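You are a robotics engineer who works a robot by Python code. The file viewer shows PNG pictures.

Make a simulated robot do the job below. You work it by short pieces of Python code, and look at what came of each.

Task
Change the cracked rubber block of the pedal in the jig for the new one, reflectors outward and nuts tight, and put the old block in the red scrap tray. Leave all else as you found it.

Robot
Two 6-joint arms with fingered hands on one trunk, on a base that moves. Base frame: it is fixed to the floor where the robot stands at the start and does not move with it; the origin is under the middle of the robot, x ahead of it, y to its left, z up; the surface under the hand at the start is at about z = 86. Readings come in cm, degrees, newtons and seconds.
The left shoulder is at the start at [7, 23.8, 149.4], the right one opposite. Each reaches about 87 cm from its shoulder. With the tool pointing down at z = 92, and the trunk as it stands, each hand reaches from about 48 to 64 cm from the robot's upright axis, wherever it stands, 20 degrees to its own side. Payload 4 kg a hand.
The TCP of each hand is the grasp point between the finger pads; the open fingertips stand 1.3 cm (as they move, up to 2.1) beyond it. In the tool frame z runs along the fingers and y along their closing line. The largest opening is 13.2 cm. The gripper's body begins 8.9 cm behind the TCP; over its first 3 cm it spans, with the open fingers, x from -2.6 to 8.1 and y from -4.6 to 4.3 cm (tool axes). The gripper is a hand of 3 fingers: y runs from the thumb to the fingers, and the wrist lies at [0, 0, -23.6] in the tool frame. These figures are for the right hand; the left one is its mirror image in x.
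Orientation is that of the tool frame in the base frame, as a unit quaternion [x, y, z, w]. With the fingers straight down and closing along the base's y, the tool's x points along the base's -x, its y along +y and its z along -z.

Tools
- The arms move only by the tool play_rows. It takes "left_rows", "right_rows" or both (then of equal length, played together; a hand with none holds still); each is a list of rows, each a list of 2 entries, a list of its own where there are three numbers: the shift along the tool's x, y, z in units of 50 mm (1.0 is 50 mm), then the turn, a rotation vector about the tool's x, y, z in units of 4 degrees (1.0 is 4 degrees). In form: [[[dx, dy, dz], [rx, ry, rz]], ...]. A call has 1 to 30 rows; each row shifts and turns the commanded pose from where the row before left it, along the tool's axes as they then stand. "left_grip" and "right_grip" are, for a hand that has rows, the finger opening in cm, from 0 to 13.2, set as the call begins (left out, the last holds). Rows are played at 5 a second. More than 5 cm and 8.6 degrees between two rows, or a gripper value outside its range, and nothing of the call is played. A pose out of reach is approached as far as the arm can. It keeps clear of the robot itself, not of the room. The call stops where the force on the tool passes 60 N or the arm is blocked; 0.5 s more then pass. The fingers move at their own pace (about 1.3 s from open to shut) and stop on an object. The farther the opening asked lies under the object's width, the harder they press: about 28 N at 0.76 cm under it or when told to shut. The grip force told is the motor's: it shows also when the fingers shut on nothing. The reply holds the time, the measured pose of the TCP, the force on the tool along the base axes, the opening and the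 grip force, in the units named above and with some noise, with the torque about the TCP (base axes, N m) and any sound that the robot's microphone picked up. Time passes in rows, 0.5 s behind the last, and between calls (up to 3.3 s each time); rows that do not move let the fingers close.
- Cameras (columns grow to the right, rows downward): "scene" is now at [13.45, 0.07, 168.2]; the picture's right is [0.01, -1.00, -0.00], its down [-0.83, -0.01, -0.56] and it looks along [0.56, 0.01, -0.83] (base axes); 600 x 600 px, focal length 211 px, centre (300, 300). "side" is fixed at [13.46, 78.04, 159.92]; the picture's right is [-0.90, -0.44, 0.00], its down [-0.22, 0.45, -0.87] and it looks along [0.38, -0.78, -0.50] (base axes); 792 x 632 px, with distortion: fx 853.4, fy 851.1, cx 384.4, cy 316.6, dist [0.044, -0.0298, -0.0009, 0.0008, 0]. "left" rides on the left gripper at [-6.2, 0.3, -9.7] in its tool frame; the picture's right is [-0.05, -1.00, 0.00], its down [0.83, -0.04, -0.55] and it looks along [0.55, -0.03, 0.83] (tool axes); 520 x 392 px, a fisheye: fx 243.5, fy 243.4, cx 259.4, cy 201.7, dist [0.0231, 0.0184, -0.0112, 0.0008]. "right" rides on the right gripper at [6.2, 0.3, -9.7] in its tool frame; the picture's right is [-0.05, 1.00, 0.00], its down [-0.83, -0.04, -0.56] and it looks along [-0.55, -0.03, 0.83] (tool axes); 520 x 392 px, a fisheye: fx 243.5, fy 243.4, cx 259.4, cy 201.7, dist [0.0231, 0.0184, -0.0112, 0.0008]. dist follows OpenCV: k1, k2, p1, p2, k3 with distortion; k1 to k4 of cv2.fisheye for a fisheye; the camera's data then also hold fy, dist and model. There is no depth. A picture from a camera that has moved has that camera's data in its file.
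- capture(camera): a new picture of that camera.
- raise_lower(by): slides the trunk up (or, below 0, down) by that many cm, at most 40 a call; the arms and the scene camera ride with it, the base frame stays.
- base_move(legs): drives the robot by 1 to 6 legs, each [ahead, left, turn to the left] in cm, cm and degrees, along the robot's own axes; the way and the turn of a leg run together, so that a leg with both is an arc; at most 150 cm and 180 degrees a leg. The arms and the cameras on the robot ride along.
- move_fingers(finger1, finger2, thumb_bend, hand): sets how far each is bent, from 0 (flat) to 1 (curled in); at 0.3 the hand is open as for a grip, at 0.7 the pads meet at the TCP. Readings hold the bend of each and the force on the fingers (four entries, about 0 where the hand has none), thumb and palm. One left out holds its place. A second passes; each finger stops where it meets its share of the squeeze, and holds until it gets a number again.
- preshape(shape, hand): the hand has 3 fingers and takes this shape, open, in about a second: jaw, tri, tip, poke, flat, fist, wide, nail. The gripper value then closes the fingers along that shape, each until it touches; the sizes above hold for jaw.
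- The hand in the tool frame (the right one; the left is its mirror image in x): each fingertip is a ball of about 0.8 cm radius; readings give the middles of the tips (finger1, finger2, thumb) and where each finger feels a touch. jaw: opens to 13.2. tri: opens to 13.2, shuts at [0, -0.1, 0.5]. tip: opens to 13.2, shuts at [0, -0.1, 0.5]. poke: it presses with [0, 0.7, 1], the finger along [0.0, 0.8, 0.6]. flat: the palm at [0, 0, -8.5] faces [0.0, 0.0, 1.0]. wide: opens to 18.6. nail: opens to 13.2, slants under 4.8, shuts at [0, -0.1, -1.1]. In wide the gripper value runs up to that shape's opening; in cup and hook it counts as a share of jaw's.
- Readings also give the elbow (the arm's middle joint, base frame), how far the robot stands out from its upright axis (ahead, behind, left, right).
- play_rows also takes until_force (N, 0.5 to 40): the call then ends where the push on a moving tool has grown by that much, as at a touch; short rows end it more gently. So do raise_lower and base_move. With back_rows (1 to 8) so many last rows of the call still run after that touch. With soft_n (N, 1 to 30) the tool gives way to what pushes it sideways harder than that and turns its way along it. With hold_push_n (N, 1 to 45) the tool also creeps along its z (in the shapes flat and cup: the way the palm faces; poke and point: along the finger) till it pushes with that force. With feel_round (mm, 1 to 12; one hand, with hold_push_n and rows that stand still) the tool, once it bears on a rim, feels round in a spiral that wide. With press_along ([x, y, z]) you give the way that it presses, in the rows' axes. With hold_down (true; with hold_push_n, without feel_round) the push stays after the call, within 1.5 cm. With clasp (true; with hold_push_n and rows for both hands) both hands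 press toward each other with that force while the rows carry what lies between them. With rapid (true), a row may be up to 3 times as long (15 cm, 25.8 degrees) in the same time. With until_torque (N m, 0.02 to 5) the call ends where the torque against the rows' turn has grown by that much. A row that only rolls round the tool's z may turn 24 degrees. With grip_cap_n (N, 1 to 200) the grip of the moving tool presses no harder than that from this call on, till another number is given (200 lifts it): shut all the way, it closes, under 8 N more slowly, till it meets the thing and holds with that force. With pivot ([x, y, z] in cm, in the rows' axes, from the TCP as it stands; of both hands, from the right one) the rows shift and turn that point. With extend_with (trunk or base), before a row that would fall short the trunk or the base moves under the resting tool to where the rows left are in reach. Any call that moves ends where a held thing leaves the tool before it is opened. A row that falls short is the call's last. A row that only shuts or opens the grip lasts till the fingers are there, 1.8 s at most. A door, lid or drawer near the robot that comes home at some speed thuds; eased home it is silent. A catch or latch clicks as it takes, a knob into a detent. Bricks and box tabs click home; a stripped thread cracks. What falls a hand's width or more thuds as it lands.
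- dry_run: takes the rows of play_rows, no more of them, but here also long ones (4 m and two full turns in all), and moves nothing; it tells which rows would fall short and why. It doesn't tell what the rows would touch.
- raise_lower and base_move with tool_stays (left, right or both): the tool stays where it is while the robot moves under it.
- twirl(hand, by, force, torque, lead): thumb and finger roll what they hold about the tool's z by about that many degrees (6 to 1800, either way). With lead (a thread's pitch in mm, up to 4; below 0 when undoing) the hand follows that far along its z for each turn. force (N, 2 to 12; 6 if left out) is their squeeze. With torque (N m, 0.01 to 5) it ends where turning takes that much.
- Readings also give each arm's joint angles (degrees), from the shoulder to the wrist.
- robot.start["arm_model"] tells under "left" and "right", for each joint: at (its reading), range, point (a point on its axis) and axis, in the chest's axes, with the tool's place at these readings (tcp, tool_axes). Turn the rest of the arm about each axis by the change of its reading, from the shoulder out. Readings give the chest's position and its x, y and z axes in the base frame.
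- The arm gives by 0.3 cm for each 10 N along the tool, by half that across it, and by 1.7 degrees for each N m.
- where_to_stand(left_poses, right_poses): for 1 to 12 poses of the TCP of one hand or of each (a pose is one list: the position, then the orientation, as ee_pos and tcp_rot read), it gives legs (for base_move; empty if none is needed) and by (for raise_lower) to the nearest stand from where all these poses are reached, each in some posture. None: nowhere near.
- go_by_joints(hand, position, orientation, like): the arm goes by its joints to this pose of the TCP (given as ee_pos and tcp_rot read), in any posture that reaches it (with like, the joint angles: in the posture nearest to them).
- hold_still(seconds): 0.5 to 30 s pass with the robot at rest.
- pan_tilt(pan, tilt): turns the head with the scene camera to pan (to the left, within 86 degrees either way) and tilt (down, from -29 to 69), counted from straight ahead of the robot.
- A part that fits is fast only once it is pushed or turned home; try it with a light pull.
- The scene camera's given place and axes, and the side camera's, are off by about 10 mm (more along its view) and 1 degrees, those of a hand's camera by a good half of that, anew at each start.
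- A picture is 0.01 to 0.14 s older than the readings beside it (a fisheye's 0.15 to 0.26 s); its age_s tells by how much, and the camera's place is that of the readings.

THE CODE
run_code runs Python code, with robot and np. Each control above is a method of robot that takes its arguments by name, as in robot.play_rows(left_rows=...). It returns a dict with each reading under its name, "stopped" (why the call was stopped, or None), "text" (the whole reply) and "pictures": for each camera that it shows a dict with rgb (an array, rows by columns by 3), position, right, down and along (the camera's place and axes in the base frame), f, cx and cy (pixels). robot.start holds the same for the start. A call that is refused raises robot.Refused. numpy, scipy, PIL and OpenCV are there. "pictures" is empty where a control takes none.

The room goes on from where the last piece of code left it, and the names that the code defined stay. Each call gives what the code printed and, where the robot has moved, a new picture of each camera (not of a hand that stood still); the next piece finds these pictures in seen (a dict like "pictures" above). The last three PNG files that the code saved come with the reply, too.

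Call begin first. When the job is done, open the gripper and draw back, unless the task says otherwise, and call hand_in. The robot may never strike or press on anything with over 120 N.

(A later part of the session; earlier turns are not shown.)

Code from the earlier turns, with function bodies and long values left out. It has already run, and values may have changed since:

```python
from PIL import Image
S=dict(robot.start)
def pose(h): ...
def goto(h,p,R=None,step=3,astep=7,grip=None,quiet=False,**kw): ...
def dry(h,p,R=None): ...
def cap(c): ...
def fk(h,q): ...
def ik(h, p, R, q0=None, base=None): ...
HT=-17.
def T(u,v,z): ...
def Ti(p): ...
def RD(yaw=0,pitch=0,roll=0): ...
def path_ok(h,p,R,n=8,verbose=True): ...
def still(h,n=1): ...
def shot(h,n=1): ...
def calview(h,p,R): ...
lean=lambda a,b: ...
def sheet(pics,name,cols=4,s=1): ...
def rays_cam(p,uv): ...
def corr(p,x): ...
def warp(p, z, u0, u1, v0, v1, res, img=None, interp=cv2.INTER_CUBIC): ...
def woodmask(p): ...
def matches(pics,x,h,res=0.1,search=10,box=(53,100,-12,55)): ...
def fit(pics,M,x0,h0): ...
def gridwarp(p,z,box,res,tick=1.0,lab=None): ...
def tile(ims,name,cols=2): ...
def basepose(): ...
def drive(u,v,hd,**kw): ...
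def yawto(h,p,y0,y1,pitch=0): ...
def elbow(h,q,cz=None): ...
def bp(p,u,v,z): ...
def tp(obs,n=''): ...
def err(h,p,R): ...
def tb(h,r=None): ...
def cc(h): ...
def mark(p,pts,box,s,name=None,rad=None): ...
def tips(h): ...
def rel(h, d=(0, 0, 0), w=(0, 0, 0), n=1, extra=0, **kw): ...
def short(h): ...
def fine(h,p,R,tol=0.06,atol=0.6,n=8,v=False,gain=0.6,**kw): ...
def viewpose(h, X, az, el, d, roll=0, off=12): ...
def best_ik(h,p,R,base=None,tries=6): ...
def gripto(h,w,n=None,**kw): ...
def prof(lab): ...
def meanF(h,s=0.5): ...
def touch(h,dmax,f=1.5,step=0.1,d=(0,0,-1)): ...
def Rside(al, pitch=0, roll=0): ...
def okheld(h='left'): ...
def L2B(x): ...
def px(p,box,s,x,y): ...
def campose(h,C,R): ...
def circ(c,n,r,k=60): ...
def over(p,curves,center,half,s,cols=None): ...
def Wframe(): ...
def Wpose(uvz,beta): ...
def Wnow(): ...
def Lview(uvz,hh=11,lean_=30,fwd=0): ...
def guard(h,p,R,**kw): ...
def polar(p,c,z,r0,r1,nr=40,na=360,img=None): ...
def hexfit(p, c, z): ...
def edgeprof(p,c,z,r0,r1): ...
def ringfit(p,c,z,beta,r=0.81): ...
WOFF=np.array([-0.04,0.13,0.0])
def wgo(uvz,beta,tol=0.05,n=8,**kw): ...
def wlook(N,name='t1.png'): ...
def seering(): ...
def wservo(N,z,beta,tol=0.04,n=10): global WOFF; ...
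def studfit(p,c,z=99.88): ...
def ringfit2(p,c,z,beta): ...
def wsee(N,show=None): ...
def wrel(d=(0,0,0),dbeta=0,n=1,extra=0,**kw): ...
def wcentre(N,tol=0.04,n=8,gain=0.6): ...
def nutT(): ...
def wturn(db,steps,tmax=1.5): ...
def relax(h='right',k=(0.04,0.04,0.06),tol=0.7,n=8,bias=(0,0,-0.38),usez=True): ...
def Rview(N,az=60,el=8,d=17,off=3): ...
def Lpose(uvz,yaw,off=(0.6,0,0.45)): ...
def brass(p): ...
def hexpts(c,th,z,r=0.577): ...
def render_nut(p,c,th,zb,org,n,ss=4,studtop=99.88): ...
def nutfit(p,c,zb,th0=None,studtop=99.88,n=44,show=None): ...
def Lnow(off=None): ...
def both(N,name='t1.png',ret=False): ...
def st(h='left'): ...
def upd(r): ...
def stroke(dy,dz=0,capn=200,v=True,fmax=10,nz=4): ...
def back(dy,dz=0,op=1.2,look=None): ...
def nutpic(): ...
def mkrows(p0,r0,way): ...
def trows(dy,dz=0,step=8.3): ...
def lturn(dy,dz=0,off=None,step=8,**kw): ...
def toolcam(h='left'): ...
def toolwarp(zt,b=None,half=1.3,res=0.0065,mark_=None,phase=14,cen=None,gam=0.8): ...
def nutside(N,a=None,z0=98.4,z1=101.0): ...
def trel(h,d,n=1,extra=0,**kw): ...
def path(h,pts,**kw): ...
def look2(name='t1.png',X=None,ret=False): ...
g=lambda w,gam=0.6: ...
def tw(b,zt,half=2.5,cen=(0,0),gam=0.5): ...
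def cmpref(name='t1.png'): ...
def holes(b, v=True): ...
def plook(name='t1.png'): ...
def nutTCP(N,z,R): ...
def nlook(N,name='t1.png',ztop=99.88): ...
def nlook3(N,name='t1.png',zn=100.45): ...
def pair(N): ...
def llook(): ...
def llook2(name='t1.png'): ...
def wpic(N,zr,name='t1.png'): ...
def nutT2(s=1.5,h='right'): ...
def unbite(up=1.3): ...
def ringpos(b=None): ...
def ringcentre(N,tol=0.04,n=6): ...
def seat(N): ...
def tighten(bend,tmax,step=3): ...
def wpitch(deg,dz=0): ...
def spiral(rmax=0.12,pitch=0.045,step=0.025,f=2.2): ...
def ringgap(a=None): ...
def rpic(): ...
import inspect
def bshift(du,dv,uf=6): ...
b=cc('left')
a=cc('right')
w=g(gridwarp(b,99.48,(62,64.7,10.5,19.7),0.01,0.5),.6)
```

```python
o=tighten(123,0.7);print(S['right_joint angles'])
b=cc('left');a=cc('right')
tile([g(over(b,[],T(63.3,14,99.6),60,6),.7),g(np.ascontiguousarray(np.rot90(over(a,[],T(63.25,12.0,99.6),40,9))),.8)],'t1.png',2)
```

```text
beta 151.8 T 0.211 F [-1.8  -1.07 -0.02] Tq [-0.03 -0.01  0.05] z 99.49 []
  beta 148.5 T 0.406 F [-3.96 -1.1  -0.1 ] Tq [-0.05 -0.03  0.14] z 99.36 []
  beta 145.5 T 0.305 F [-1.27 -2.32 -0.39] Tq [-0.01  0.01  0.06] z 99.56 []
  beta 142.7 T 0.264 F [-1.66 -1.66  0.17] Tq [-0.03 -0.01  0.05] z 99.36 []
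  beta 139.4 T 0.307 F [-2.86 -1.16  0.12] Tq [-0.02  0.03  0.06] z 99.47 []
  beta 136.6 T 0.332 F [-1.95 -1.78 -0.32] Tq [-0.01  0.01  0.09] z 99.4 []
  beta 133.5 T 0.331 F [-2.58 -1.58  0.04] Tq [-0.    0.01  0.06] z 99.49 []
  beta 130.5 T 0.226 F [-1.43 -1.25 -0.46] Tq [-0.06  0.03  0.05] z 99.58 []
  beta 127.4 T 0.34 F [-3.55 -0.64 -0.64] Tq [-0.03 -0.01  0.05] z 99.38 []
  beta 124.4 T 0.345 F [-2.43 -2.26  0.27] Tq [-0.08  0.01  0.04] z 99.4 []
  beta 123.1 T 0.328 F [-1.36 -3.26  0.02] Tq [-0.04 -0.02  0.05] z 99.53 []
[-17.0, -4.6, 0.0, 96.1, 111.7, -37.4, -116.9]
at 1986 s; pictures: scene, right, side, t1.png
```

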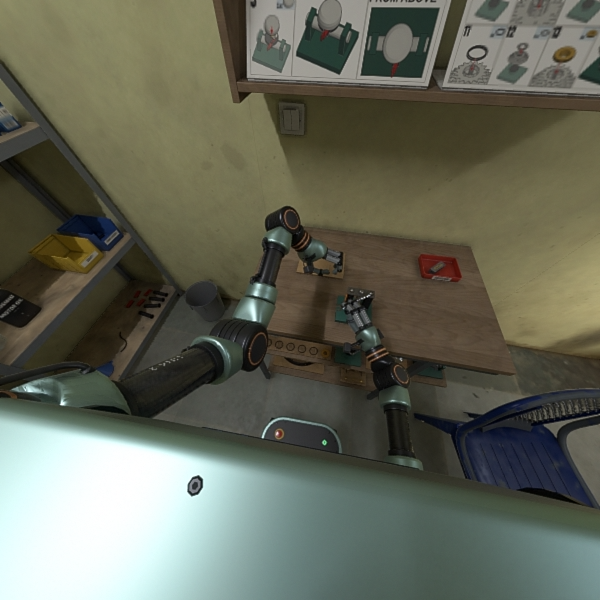

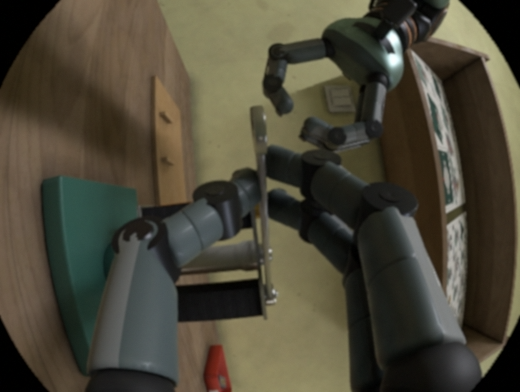

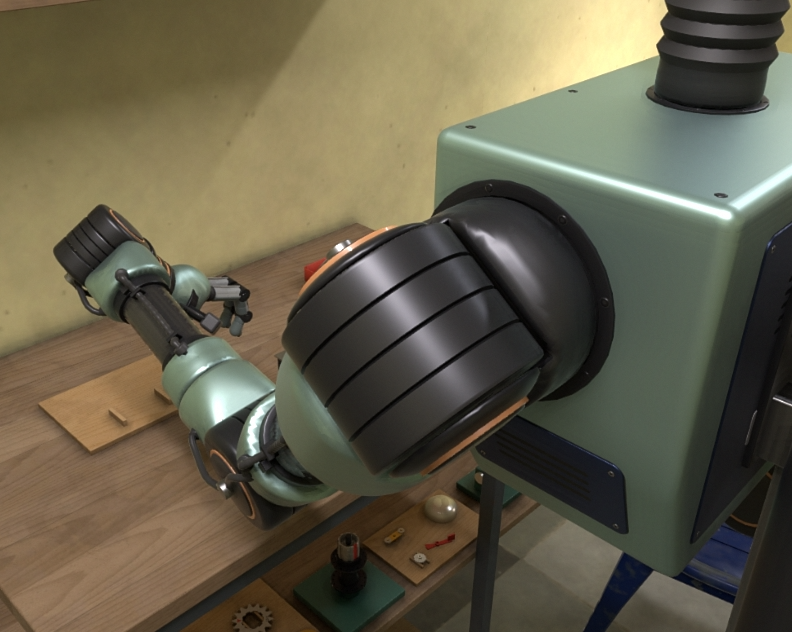

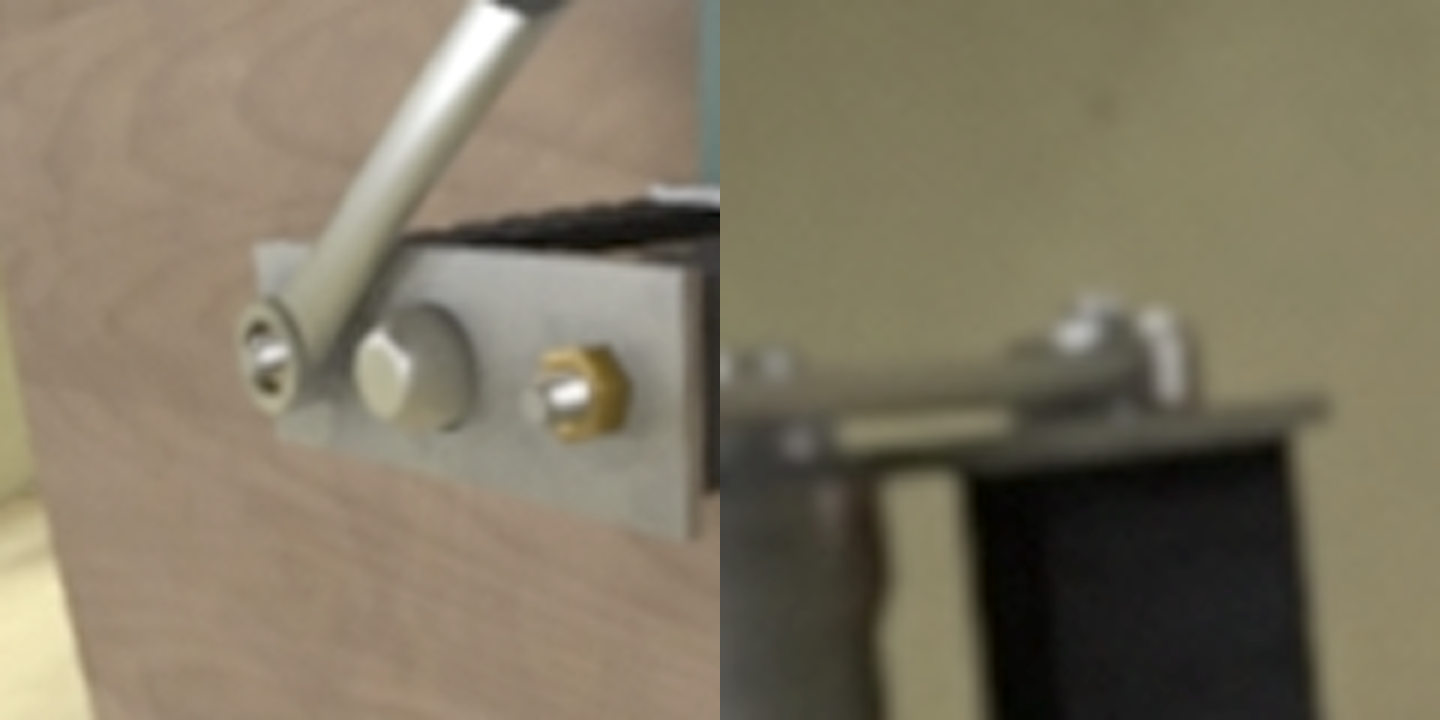

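```python
print(nutT2())
ok=unbite(2.5);print(ok,Wnow())
b=cc('left');a=cc('right')
tile([g(over(b,[],T(63.3,14,99.6),60,6),.7),g(np.ascontiguousarray(np.rot90(over(a,[],T(63.25,12.0,99.6),40,9))),.8)],'t1.png',2)
```

```text
(0.317, array([-2.23, -1.71,  0.31]))
  relax F [-0.05 -0.12  0.  ]
  lifted 0.035 [-0.14  0.08 -0.49] [0.01 0.   0.03]
True (array([ 63.06,  11.96, 101.94]), array([127.48,  -0.2 ,   0.38]))
at 1994 s; pictures: scene, right, side, t1.png
```

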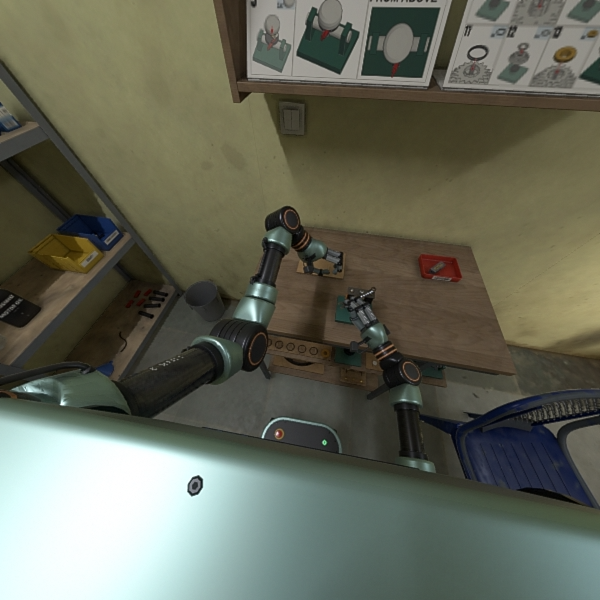

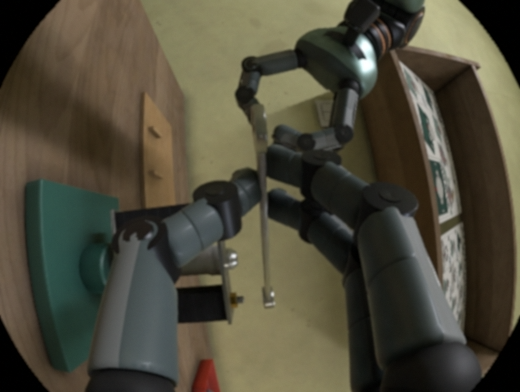

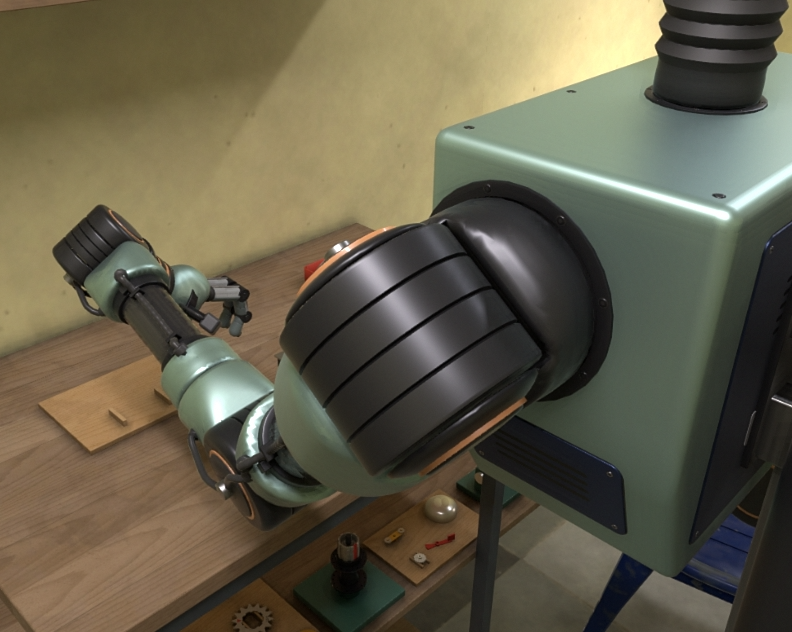

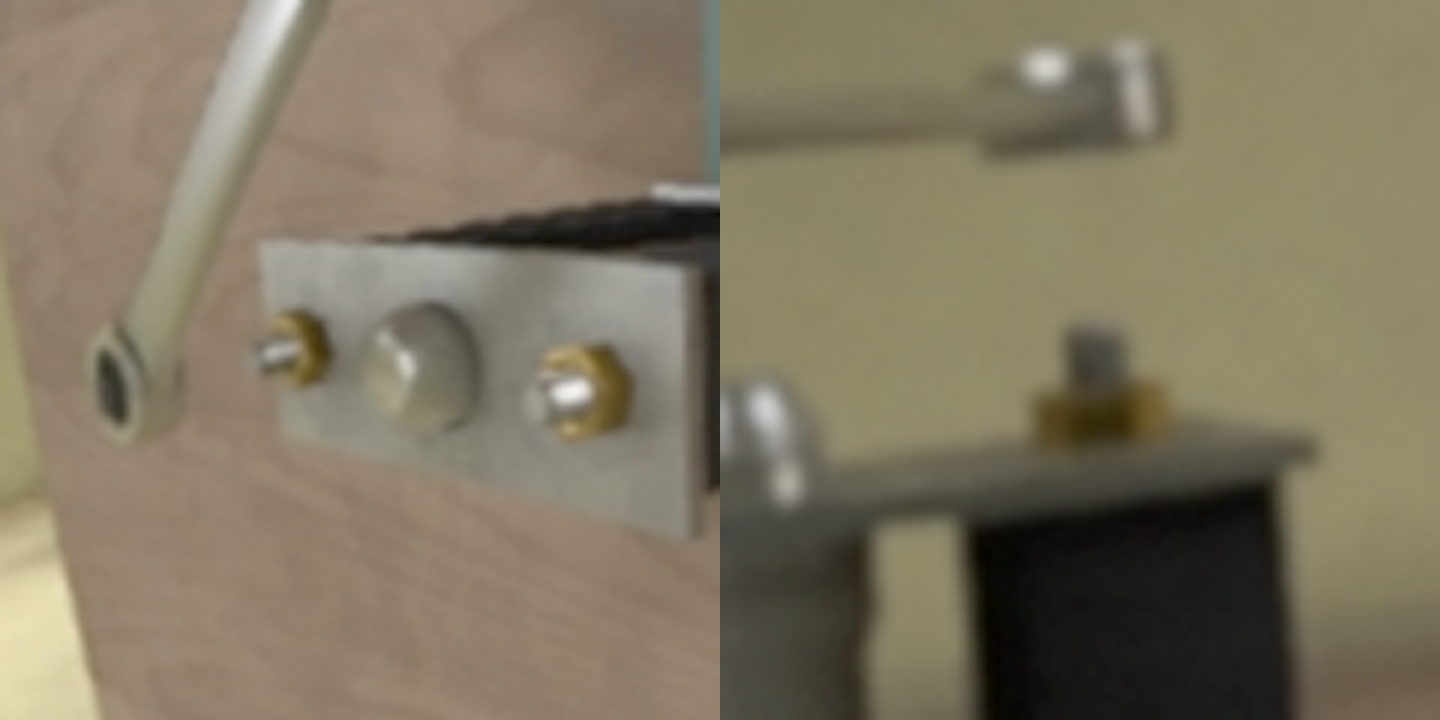

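```python
p,R=Wpose((60.5,18.0,102.2),164)
r=guard('right',p,R,step=1.5,astep=5,until_force=4)
print(Wnow())
r=bshift(9.7-basepose()[0],16.8-basepose()[1])
upd(robot.hold_still(seconds=.6));b=cc('left');print(Ti(b['position']))
for N in((63.35,18.2),(63.21,12.0)):print(hexfit(b,N,99.48))
w=g(gridwarp(b,99.48,(62,64.7,10.5,19.7),0.007,0.5),.6);tile([w],'t1.png',1)
```

```text
right t 1996.5 uvz [ 51.69  20.01 102.04] ypr [-16.46  -0.84  97.03] F [ 0.05  0.54 -0.7 ] T [0.02 0.03 0.03] w 0.07 g 28.3 ff [12.7, 12.8, 0.0, 0.0, 25.9, 0.1]
  >> right_touch: [[1.07, 0.08, 0.44], [-1.21, 0.11, 0.43], [0.06, -0.28, 0.31]]
(array([ 60.7 ,  17.85, 102.06]), array([163.96,  -0.17,  -0.03]))
base [ 9.36 16.73 -0.1 ] None ring (array([ 60.55,  18.27, 102.17]), array([163.96,  -0.17,  -0.03])) F [ 0.32 -0.01 -0.1 ] q [-10.6, -8.5, 0.0, 94.9, 90.4, -75.2, -97.2]
[ 63.08  19.84 109.82]
(array([63.55, 18.29]), np.float64(-20.4), np.float64(0.024), np.float64(0.588))
(array([63.34, 12.3 ]), np.float64(5.4), np.float64(0.01), np.float64(0.546))
at 2000 s; pictures: scene, right, left, side, t1.png
```

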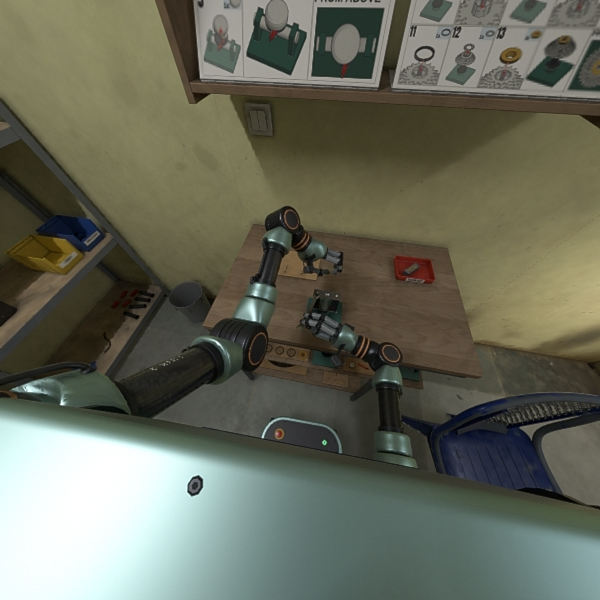

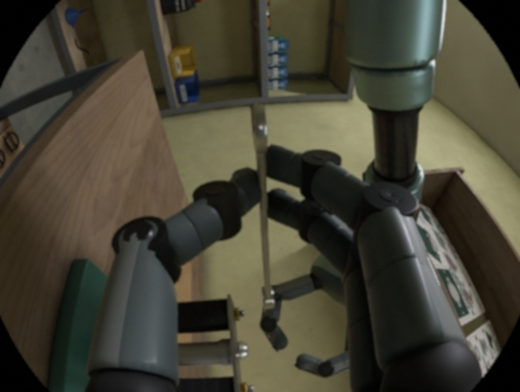

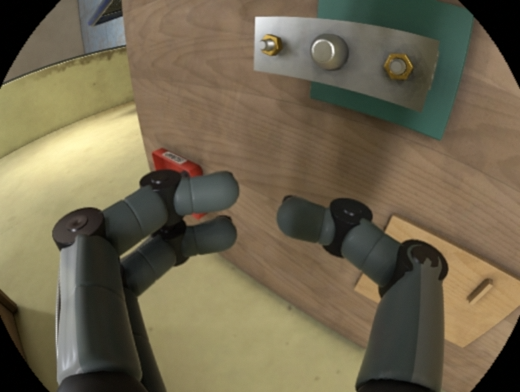

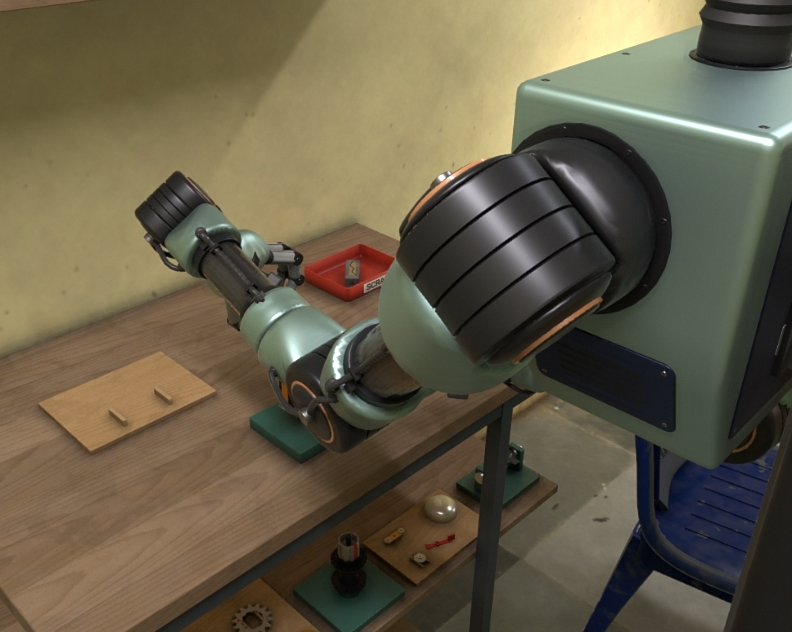

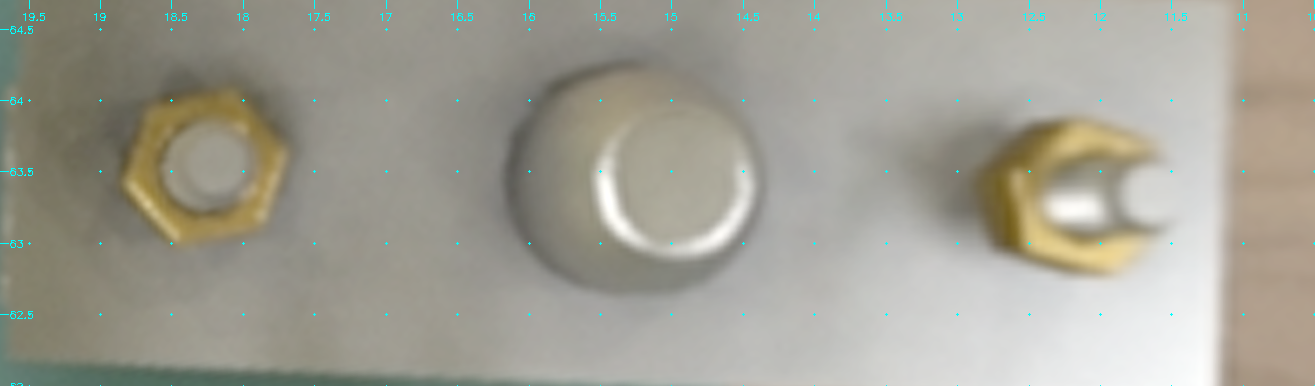

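```python
for ln in (40,43,46):
  for v in (19.0,19.5):
    p,R=Lview([63.5,v,99.1],11,ln,5);print(ln,v,Ti(p),ik('left',p,R))
print(WOFF)
```

```text
40 19.0 [ 70.34  12.99 103.05] (array([ 38.83, -15.37,   0.  ,  66.91,  26.91, -94.86, -77.95]), np.float64(8.112803638027717e-13))
40 19.5 [ 70.34  13.49 103.05] (array([ 38.7 , -14.81,   0.  ,  67.32,  27.41, -95.23, -78.05]), np.float64(3.920144199209917e-14))
43 19.0 [ 70.31  12.6  103.37] (array([ 38.57, -14.66,   0.  ,  66.65,  30.44, -93.96, -78.27]), np.float64(6.840230047209813e-14))
43 19.5 [ 70.31  13.1  103.37] (array([ 38.44, -14.09,   0.  ,  67.05,  30.94, -94.32, -78.35]), np.float64(1.006848658539301e-12))
46 19.0 [ 70.28  12.23 103.71] (array([ 38.33, -13.97,   0.  ,  66.3 ,  33.96, -93.04, -78.68]), np.float64(4.334940952091526e-14))
46 19.5 [ 70.28  12.73 103.71] (array([ 38.2 , -13.41,   0.  ,  66.69,  34.46, -93.4 , -78.75]), np.float64(4.6531818652052e-14))
[-0.03  0.19  0.  ]
at 2000 s; pictures: none, as the robot has not moved
```

```python
p,R=Lview([63.5,19.1,99.1],11,43,5);r=guard('left',p,R,step=1,astep=3,until_force=4)
upd(robot.hold_still(seconds=.8));b=cc('left');print(Ti(b['position']))
hf=hexfit(b,(63.45,18.25),99.48);print(hf);NLc=hf[0]
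wgo((NLc[0]-0.05,NLc[1],101.0),162,tol=0.12,n=3,until_force=3)
print(S['right_joint angles'])
b,a=wpic(NLc,101.5)
```

```text
left t 2001.5 uvz [ 70.22  12.67 103.29] ypr [179.94  -5.12  42.86] F [ 0.79  0.14 -0.8 ] T [-0.    0.01  0.02] w 1.46 g 0.2 ff [0.0, 0.1, 0.1, 0.0, 0.0, 0.0]
  >> right_touch: [[1.06, 0.12, 0.43], [-1.2, 0.06, 0.37], [0.01, -0.28, 0.39]]
[ 63.52  18.68 109.9 ]
(array([63.63, 18.23]), np.float64(-19.2), np.float64(0.019), np.float64(0.612))
ring [ 63.64  18.24 100.92] [161.98  -0.01   0.06] tries 0
[-6.0, -8.2, 0.0, 88.3, 91.6, -72.5, -99.8]
ring [ 63.66  18.04 100.95] [161.98  -0.01   0.06] F [-0.47 -0.1  -0.08] T [-0.02 -0.01  0.  ] cam [ 63.53  18.67 109.9 ]
at 2005 s; pictures: scene, right, left, side, t1.png
```

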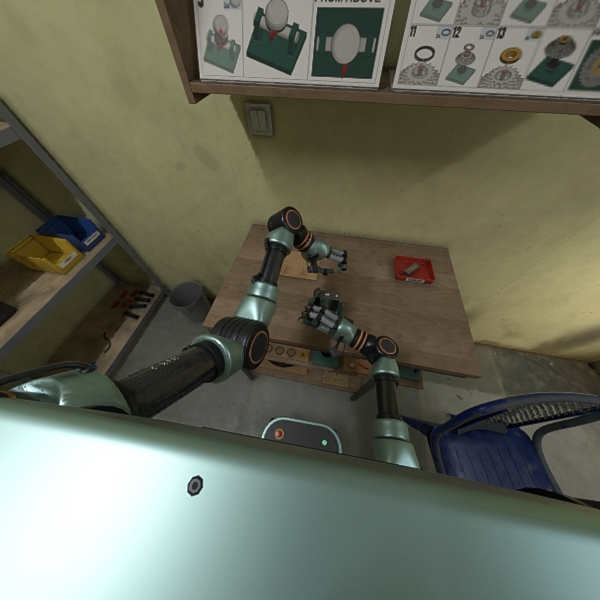

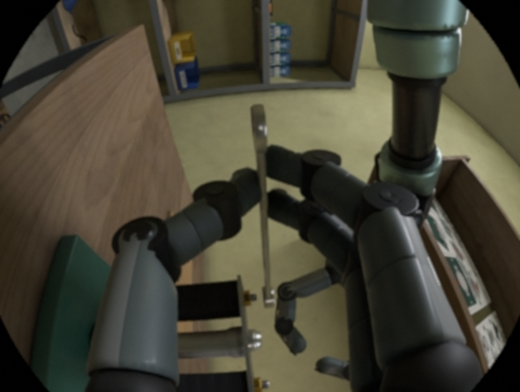

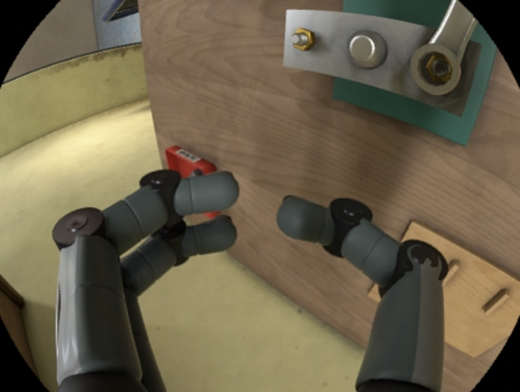

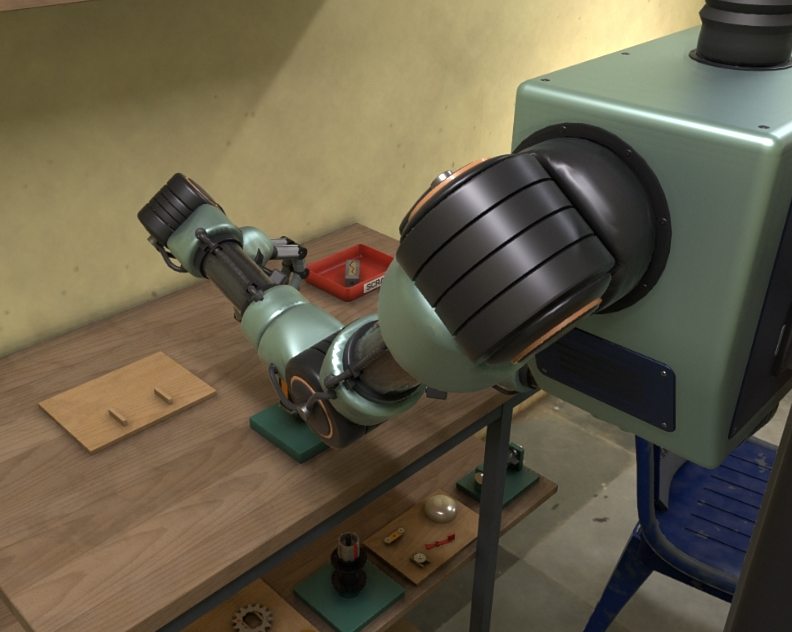

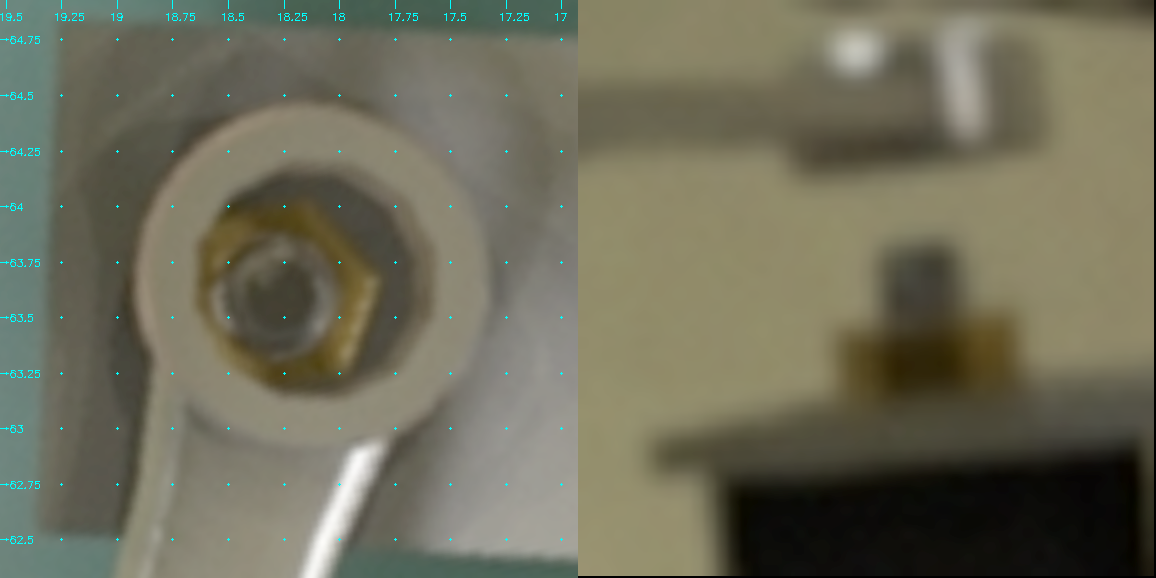

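```python
print(ringcentre(NLc,0.06))
wrel(dbeta=-1,n=1)
for i in range(3):
    r=wrel((0,0,-0.33),until_force=2)
    if r['stopped']:break
print(Wnow(),meanF('right'))
print(ringcentre(NLc,0.03))
b,a=wpic(NLc,100.4)
```

```text
ring [63.66 18.12] 101.21 0.005 d [-0.03  0.11]
  ring [63.65 18.18] 101.2 0.005 d [-0.03  0.05]
True
(array([63.52, 18.12, 99.8 ]), array([161.13,  -0.08,  -0.01])) [ 0.01 -0.17 -0.43]
  ring [63.62 18.2 ] 100.09 0.005 d [0.01 0.03]
True
ring [63.52 18.1  99.77] [161.06  -0.17   0.02] F [-0.74  0.12 -0.5 ] T [-0.02  0.01  0.01] cam [ 63.51  18.68 109.91]
at 2010 s; pictures: scene, right, side, t1.png
```

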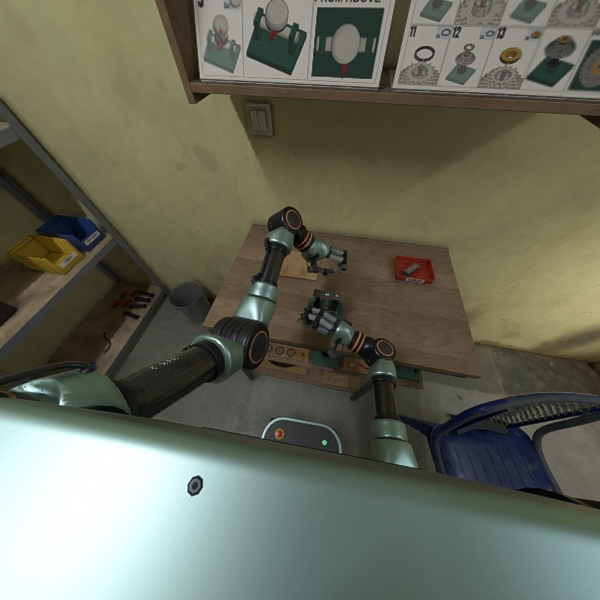

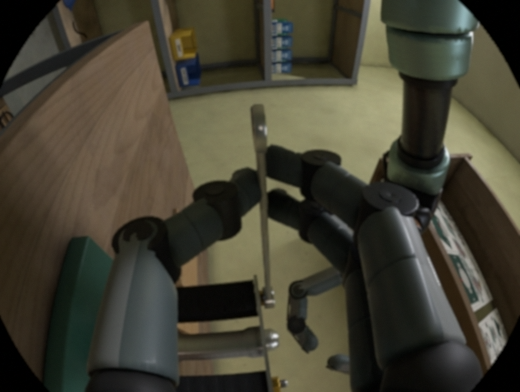

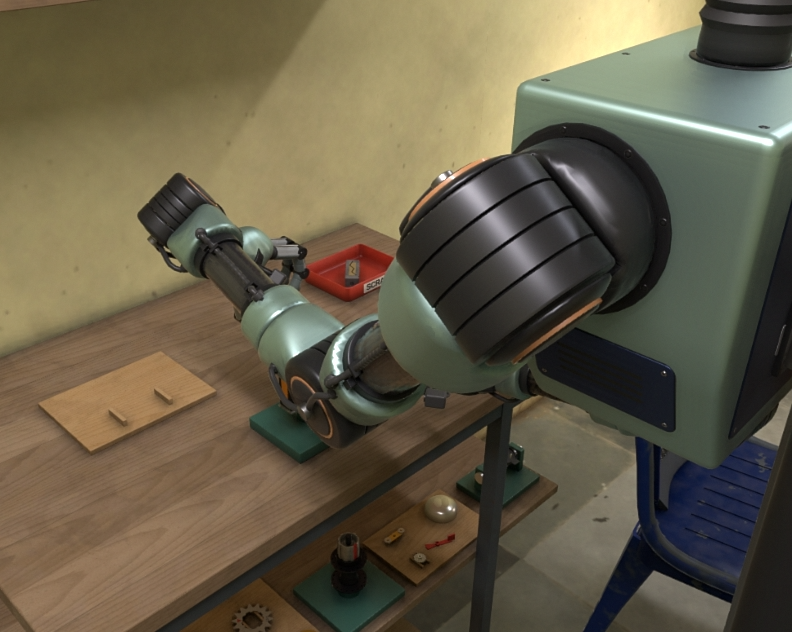

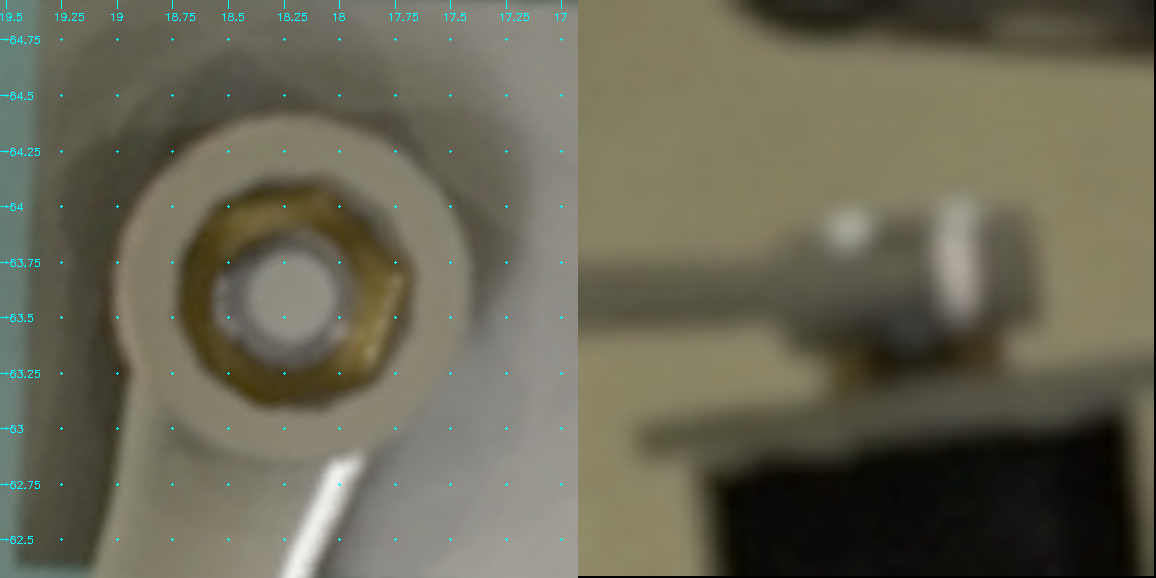

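```python
for i in range(3):
    r=wrel((0,0,-0.11),until_force=2);F=meanF('right',.6);print(Wnow(),F)
    if r['stopped'] or F[2]>0.6:break
print(ringpos())
b,a=wpic(NLc,99.7)
```

```text
(array([63.51, 18.16, 99.77]), array([161.06,  -0.17,   0.02])) [-0.17 -0.2  -0.83]
(array([63.43, 18.09, 99.55]), array([161.06,  -0.17,   0.02])) [-0.64 -0.19 -0.29]
right t 2013.3 uvz [54.61 20.75 99.53] ypr [-19.36  -0.84  96.98] F [-1.88  0.68  0.3 ] T [-0.03 -0.05  0.03] w 0.08 g 28.4 ff [12.6, 13.1, 0.0, 0.0, 25.7, 0.1]
  STOPPED: stopped in row 1 (right hand): the force on the tool changed by as much as was asked; the commanded pose now lies on the row's line, as far along as the tool got
  >> right_touch: [[1.08, 0.11, 0.34], [-1.18, 0.15, 0.5], [-0.13, -0.25, 0.31]]
  >> stopped in row 1 (right hand): the force on the tool changed by as much as was asked; the commanded pose now lies on the row's line, as far along as the tool got
(array([63.5 , 18.14, 99.57]), array([161.13,  -0.04,   0.14])) [-2.63  0.78  0.06]
(array([63.6 , 18.21]), np.float64(99.95355209330565), 0.005)
ring [63.5  18.14 99.56] [161.08  -0.14   0.1 ] F [-2.56  0.62 -0.14] T [ 0.02 -0.06 -0.01] cam [ 63.49  18.69 109.93]
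at 2015 s; pictures: scene, side, t1.png
```

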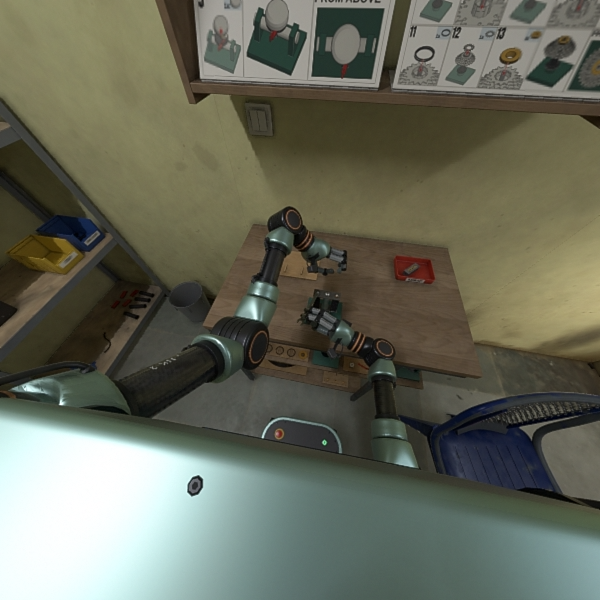

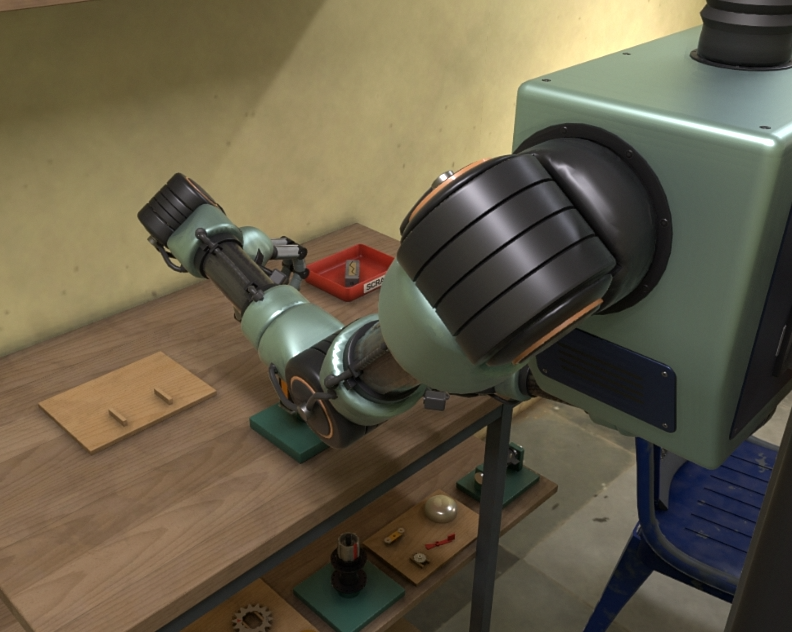

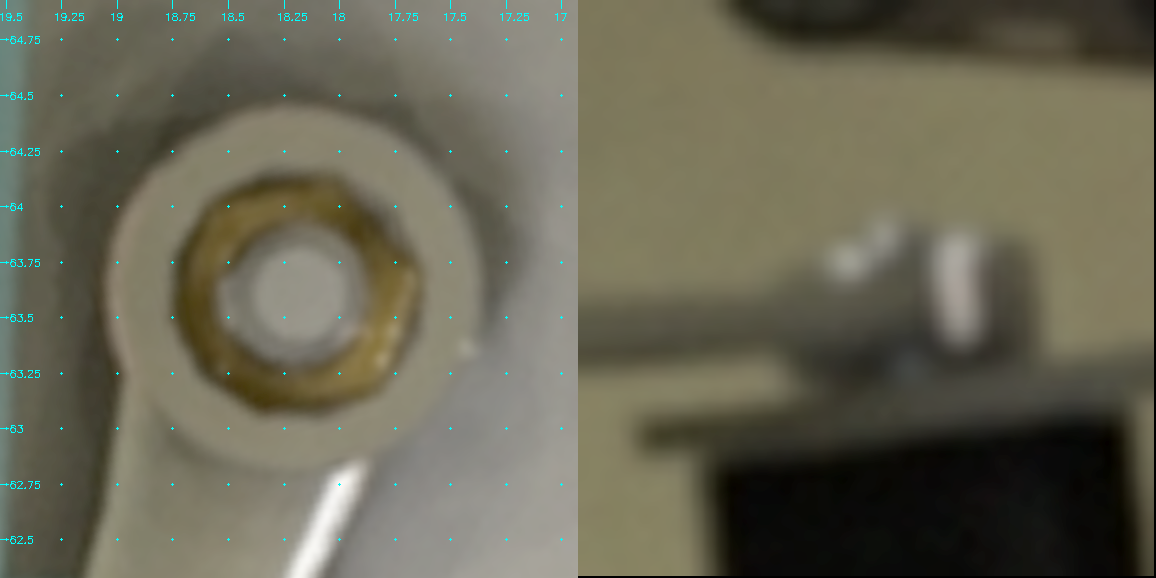

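```python
relax(usez=False,tol=1.0,n=3,k=(0.025,0.025,0.04))
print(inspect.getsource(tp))
s=cc('scene')
print([ (k,S[k]) for k in S if 'stand' in k or 'out' in k])
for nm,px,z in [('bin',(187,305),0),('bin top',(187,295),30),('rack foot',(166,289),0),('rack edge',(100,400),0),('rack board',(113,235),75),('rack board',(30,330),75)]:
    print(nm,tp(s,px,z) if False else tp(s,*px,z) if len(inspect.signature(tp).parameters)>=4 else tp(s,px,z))
from PIL import Image
Image.fromarray(np.asarray(s['rgb'])[100:450,0:350]).resize((1050,1050),Image.LANCZOS).save('t1.png')
```

```text
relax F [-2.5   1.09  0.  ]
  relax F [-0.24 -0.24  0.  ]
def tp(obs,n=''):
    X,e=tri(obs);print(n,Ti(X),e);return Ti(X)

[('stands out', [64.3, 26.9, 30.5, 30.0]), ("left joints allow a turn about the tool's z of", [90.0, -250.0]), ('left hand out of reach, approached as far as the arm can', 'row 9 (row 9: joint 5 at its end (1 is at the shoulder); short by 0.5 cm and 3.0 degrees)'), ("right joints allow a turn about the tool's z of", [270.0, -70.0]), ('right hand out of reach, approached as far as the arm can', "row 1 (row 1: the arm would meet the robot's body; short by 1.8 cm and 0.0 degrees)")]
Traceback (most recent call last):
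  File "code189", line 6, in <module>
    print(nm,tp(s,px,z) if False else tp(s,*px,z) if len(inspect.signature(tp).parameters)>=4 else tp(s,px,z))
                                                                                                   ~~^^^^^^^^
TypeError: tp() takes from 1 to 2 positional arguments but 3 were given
at 2017 s; pictures: scene, side
```

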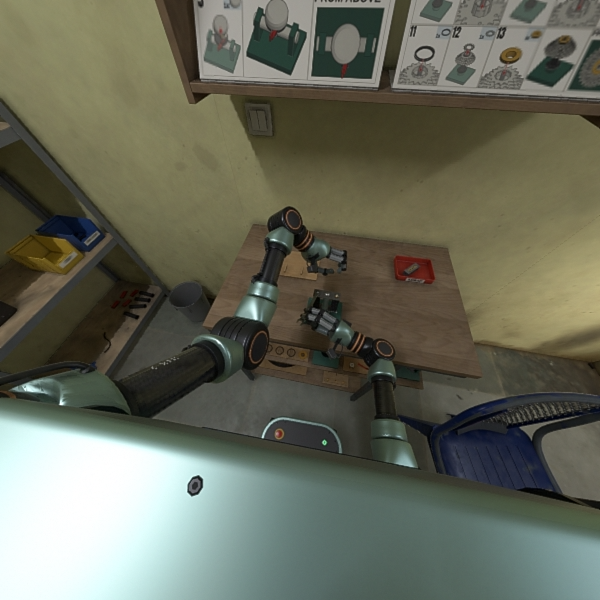

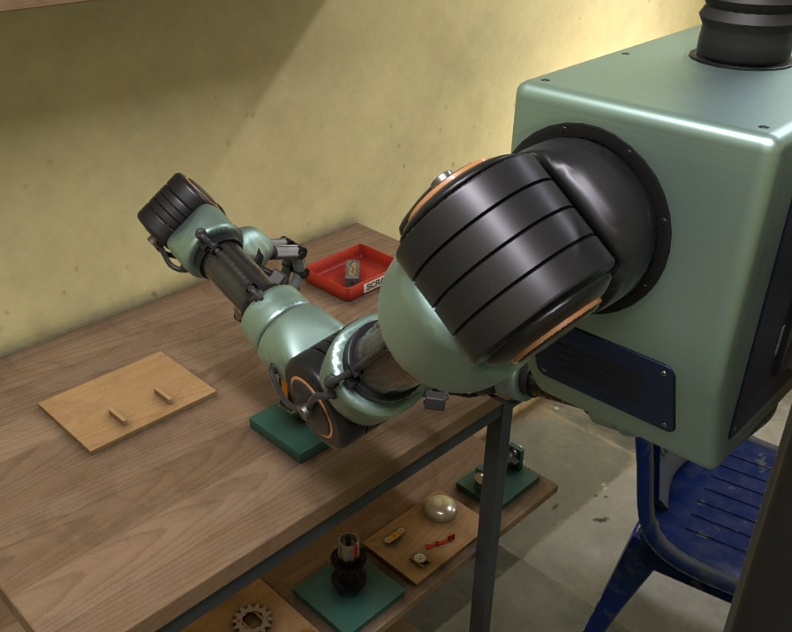

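```python
def fl(s,px,z):
    d=np.array(s['along'])+np.array(s['right'])*(px[0]-s['cx'])/s['f']+np.array(s['down'])*(px[1]-s['cy'])/s['f']
    o=np.array(s['position']);return Ti(o+d*(z-o[2])/d[2])
s=cc('scene')
for nm,px,z in [('bin',(195,315),0),('bin top',(187,295),30),('rack foot',(166,289),0),('rack edge',(112,374),0)]:print(nm,fl(s,px,z))
q=np.array(S['right_joint angles'])
for bu,bv,hd in [(7,34,0),(7,38,0),(7,42,0)]:
    x,y,_=T(bu,bv,0);q0=q.copy();print(bu,bv)
    for be in (160,140,120,110,100):
        p,R=Wpose((63.5,18.2,99.5),be)
        r=ik('right',p,R,q0,base=(x,y,HT+hd,137.0));q0=r[0];print('   ',be,np.round(r[0]),round(r[1],2))
```

```text
bin [ 99.35 123.4    0.  ]
bin top [ 99.76 116.85  30.  ]
rack foot [121.25 163.04   0.  ]
rack edge [ 42.46 160.21   0.  ]
7 34
    160 [  -1.   16.    0.   77.  117.  -75. -104.] 0.0
    140 [ -11.    7.    0.   90.  115.  -52. -109.] 0.0
    120 [ -16.   -7.    0.   95.  113.  -35. -121.] 0.0
    110 [ -16.  -15.    0.   93.  119.  -29. -134.] 0.0
    100 [ -15.  -22.    0.   90.  135.  -24. -157.] 0.0
7 38
    160 [   0.   21.    0.   74.  122.  -78. -106.] 0.0
    140 [ -11.   13.    0.   89.  122.  -53. -110.] 0.0
    120 [ -16.   -0.    0.   95.  120.  -34. -120.] 0.0
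    110 [ -17.   -8.    0.   95.  124.  -27. -132.] 0.0
    100 [ -16.  -16.    0.   92.  137.  -22. -153.] 0.0
7 42
    160 [   2.   25.    0.   70.  126.  -81. -107.] 0.0
    140 [ -11.   19.    0.   87.  129.  -54. -112.] 0.0
    120 [ -16.    7.    0.   95.  128.  -34. -121.] 0.0
    110 [ -17.   -1.    0.   95.  131.  -27. -132.] 0.0
    100 [ -16.   -9.    0.   94.  142.  -21. -151.] 0.0
at 2017 s; pictures: none, as the robot has not moved
```

```python
for d in ((-.5,4.2),)*5:
    r=bshift(*d);relax(usez=False,tol=1.2,n=3,k=(0.025,0.025,0.04))
    if r['stopped']:break
print(Wnow())
b=cc('left');a=cc('right')
tile([g(over(b,[],T(63.3,16,99.6),50,7),.7),g(np.ascontiguousarray(np.rot90(over(a,[],T(63.5,18.2,99.6),40,9))),.8)],'t1.png',2)
```

```text
base [ 8.61 20.79  0.  ] None ring (array([63.51, 17.89, 99.54]), array([160.88,  -0.15,   0.09])) F [ 1.02 -0.94 -0.5 ] q [-5.3, -2.0, 0.0, 85.9, 98.5, -72.0, -101.6]
  relax F [1.31 0.16 0.  ]
  relax F [ 0.69 -0.18  0.  ]
base [ 8.44 25.3  -0.2 ] None ring (array([63.51, 17.91, 99.55]), array([160.88,  -0.15,   0.09])) F [-0.59 -0.81 -0.5 ] q [-4.2, 4.3, 0.0, 84.6, 104.9, -72.6, -101.7]
  relax F [ 0.77 -0.06  0.  ]
base [ 8.09 29.33 -0.2 ] None ring (array([63.4 , 17.82, 99.6 ]), array([160.91,  -0.18,   0.02])) F [ 0.49  0.46 -0.9 ] q [-3.1, 10.4, 0.0, 82.4, 111.1, -73.8, -102.4]
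  relax F [-0.16  0.22  0.  ]
base [ 7.29 33.55 -0.1 ] None ring (array([63.43, 17.84, 99.68]), array([160.91,  -0.18,   0.02])) F [ 0.85 -0.05 -0.3 ] q [-1.6, 16.0, 0.0, 79.2, 116.9, -75.6, -103.7]
  relax F [0.07 0.   0.  ]
base [ 6.81 37.66 -0.2 ] None ring (array([63.45, 18.17, 99.51]), array([160.88,  -0.15,   0.09])) F [-0.43  0.39 -0.4 ] q [0.3, 21.0, 0.0, 74.7, 122.0, -78.4, -105.2]
  relax F [-1.02  0.61  0.  ]
(array([63.48, 17.91, 99.59]), array([161.16,  -0.06,   0.07]))
at 2029 s; pictures: scene, left, side, t1.png
```

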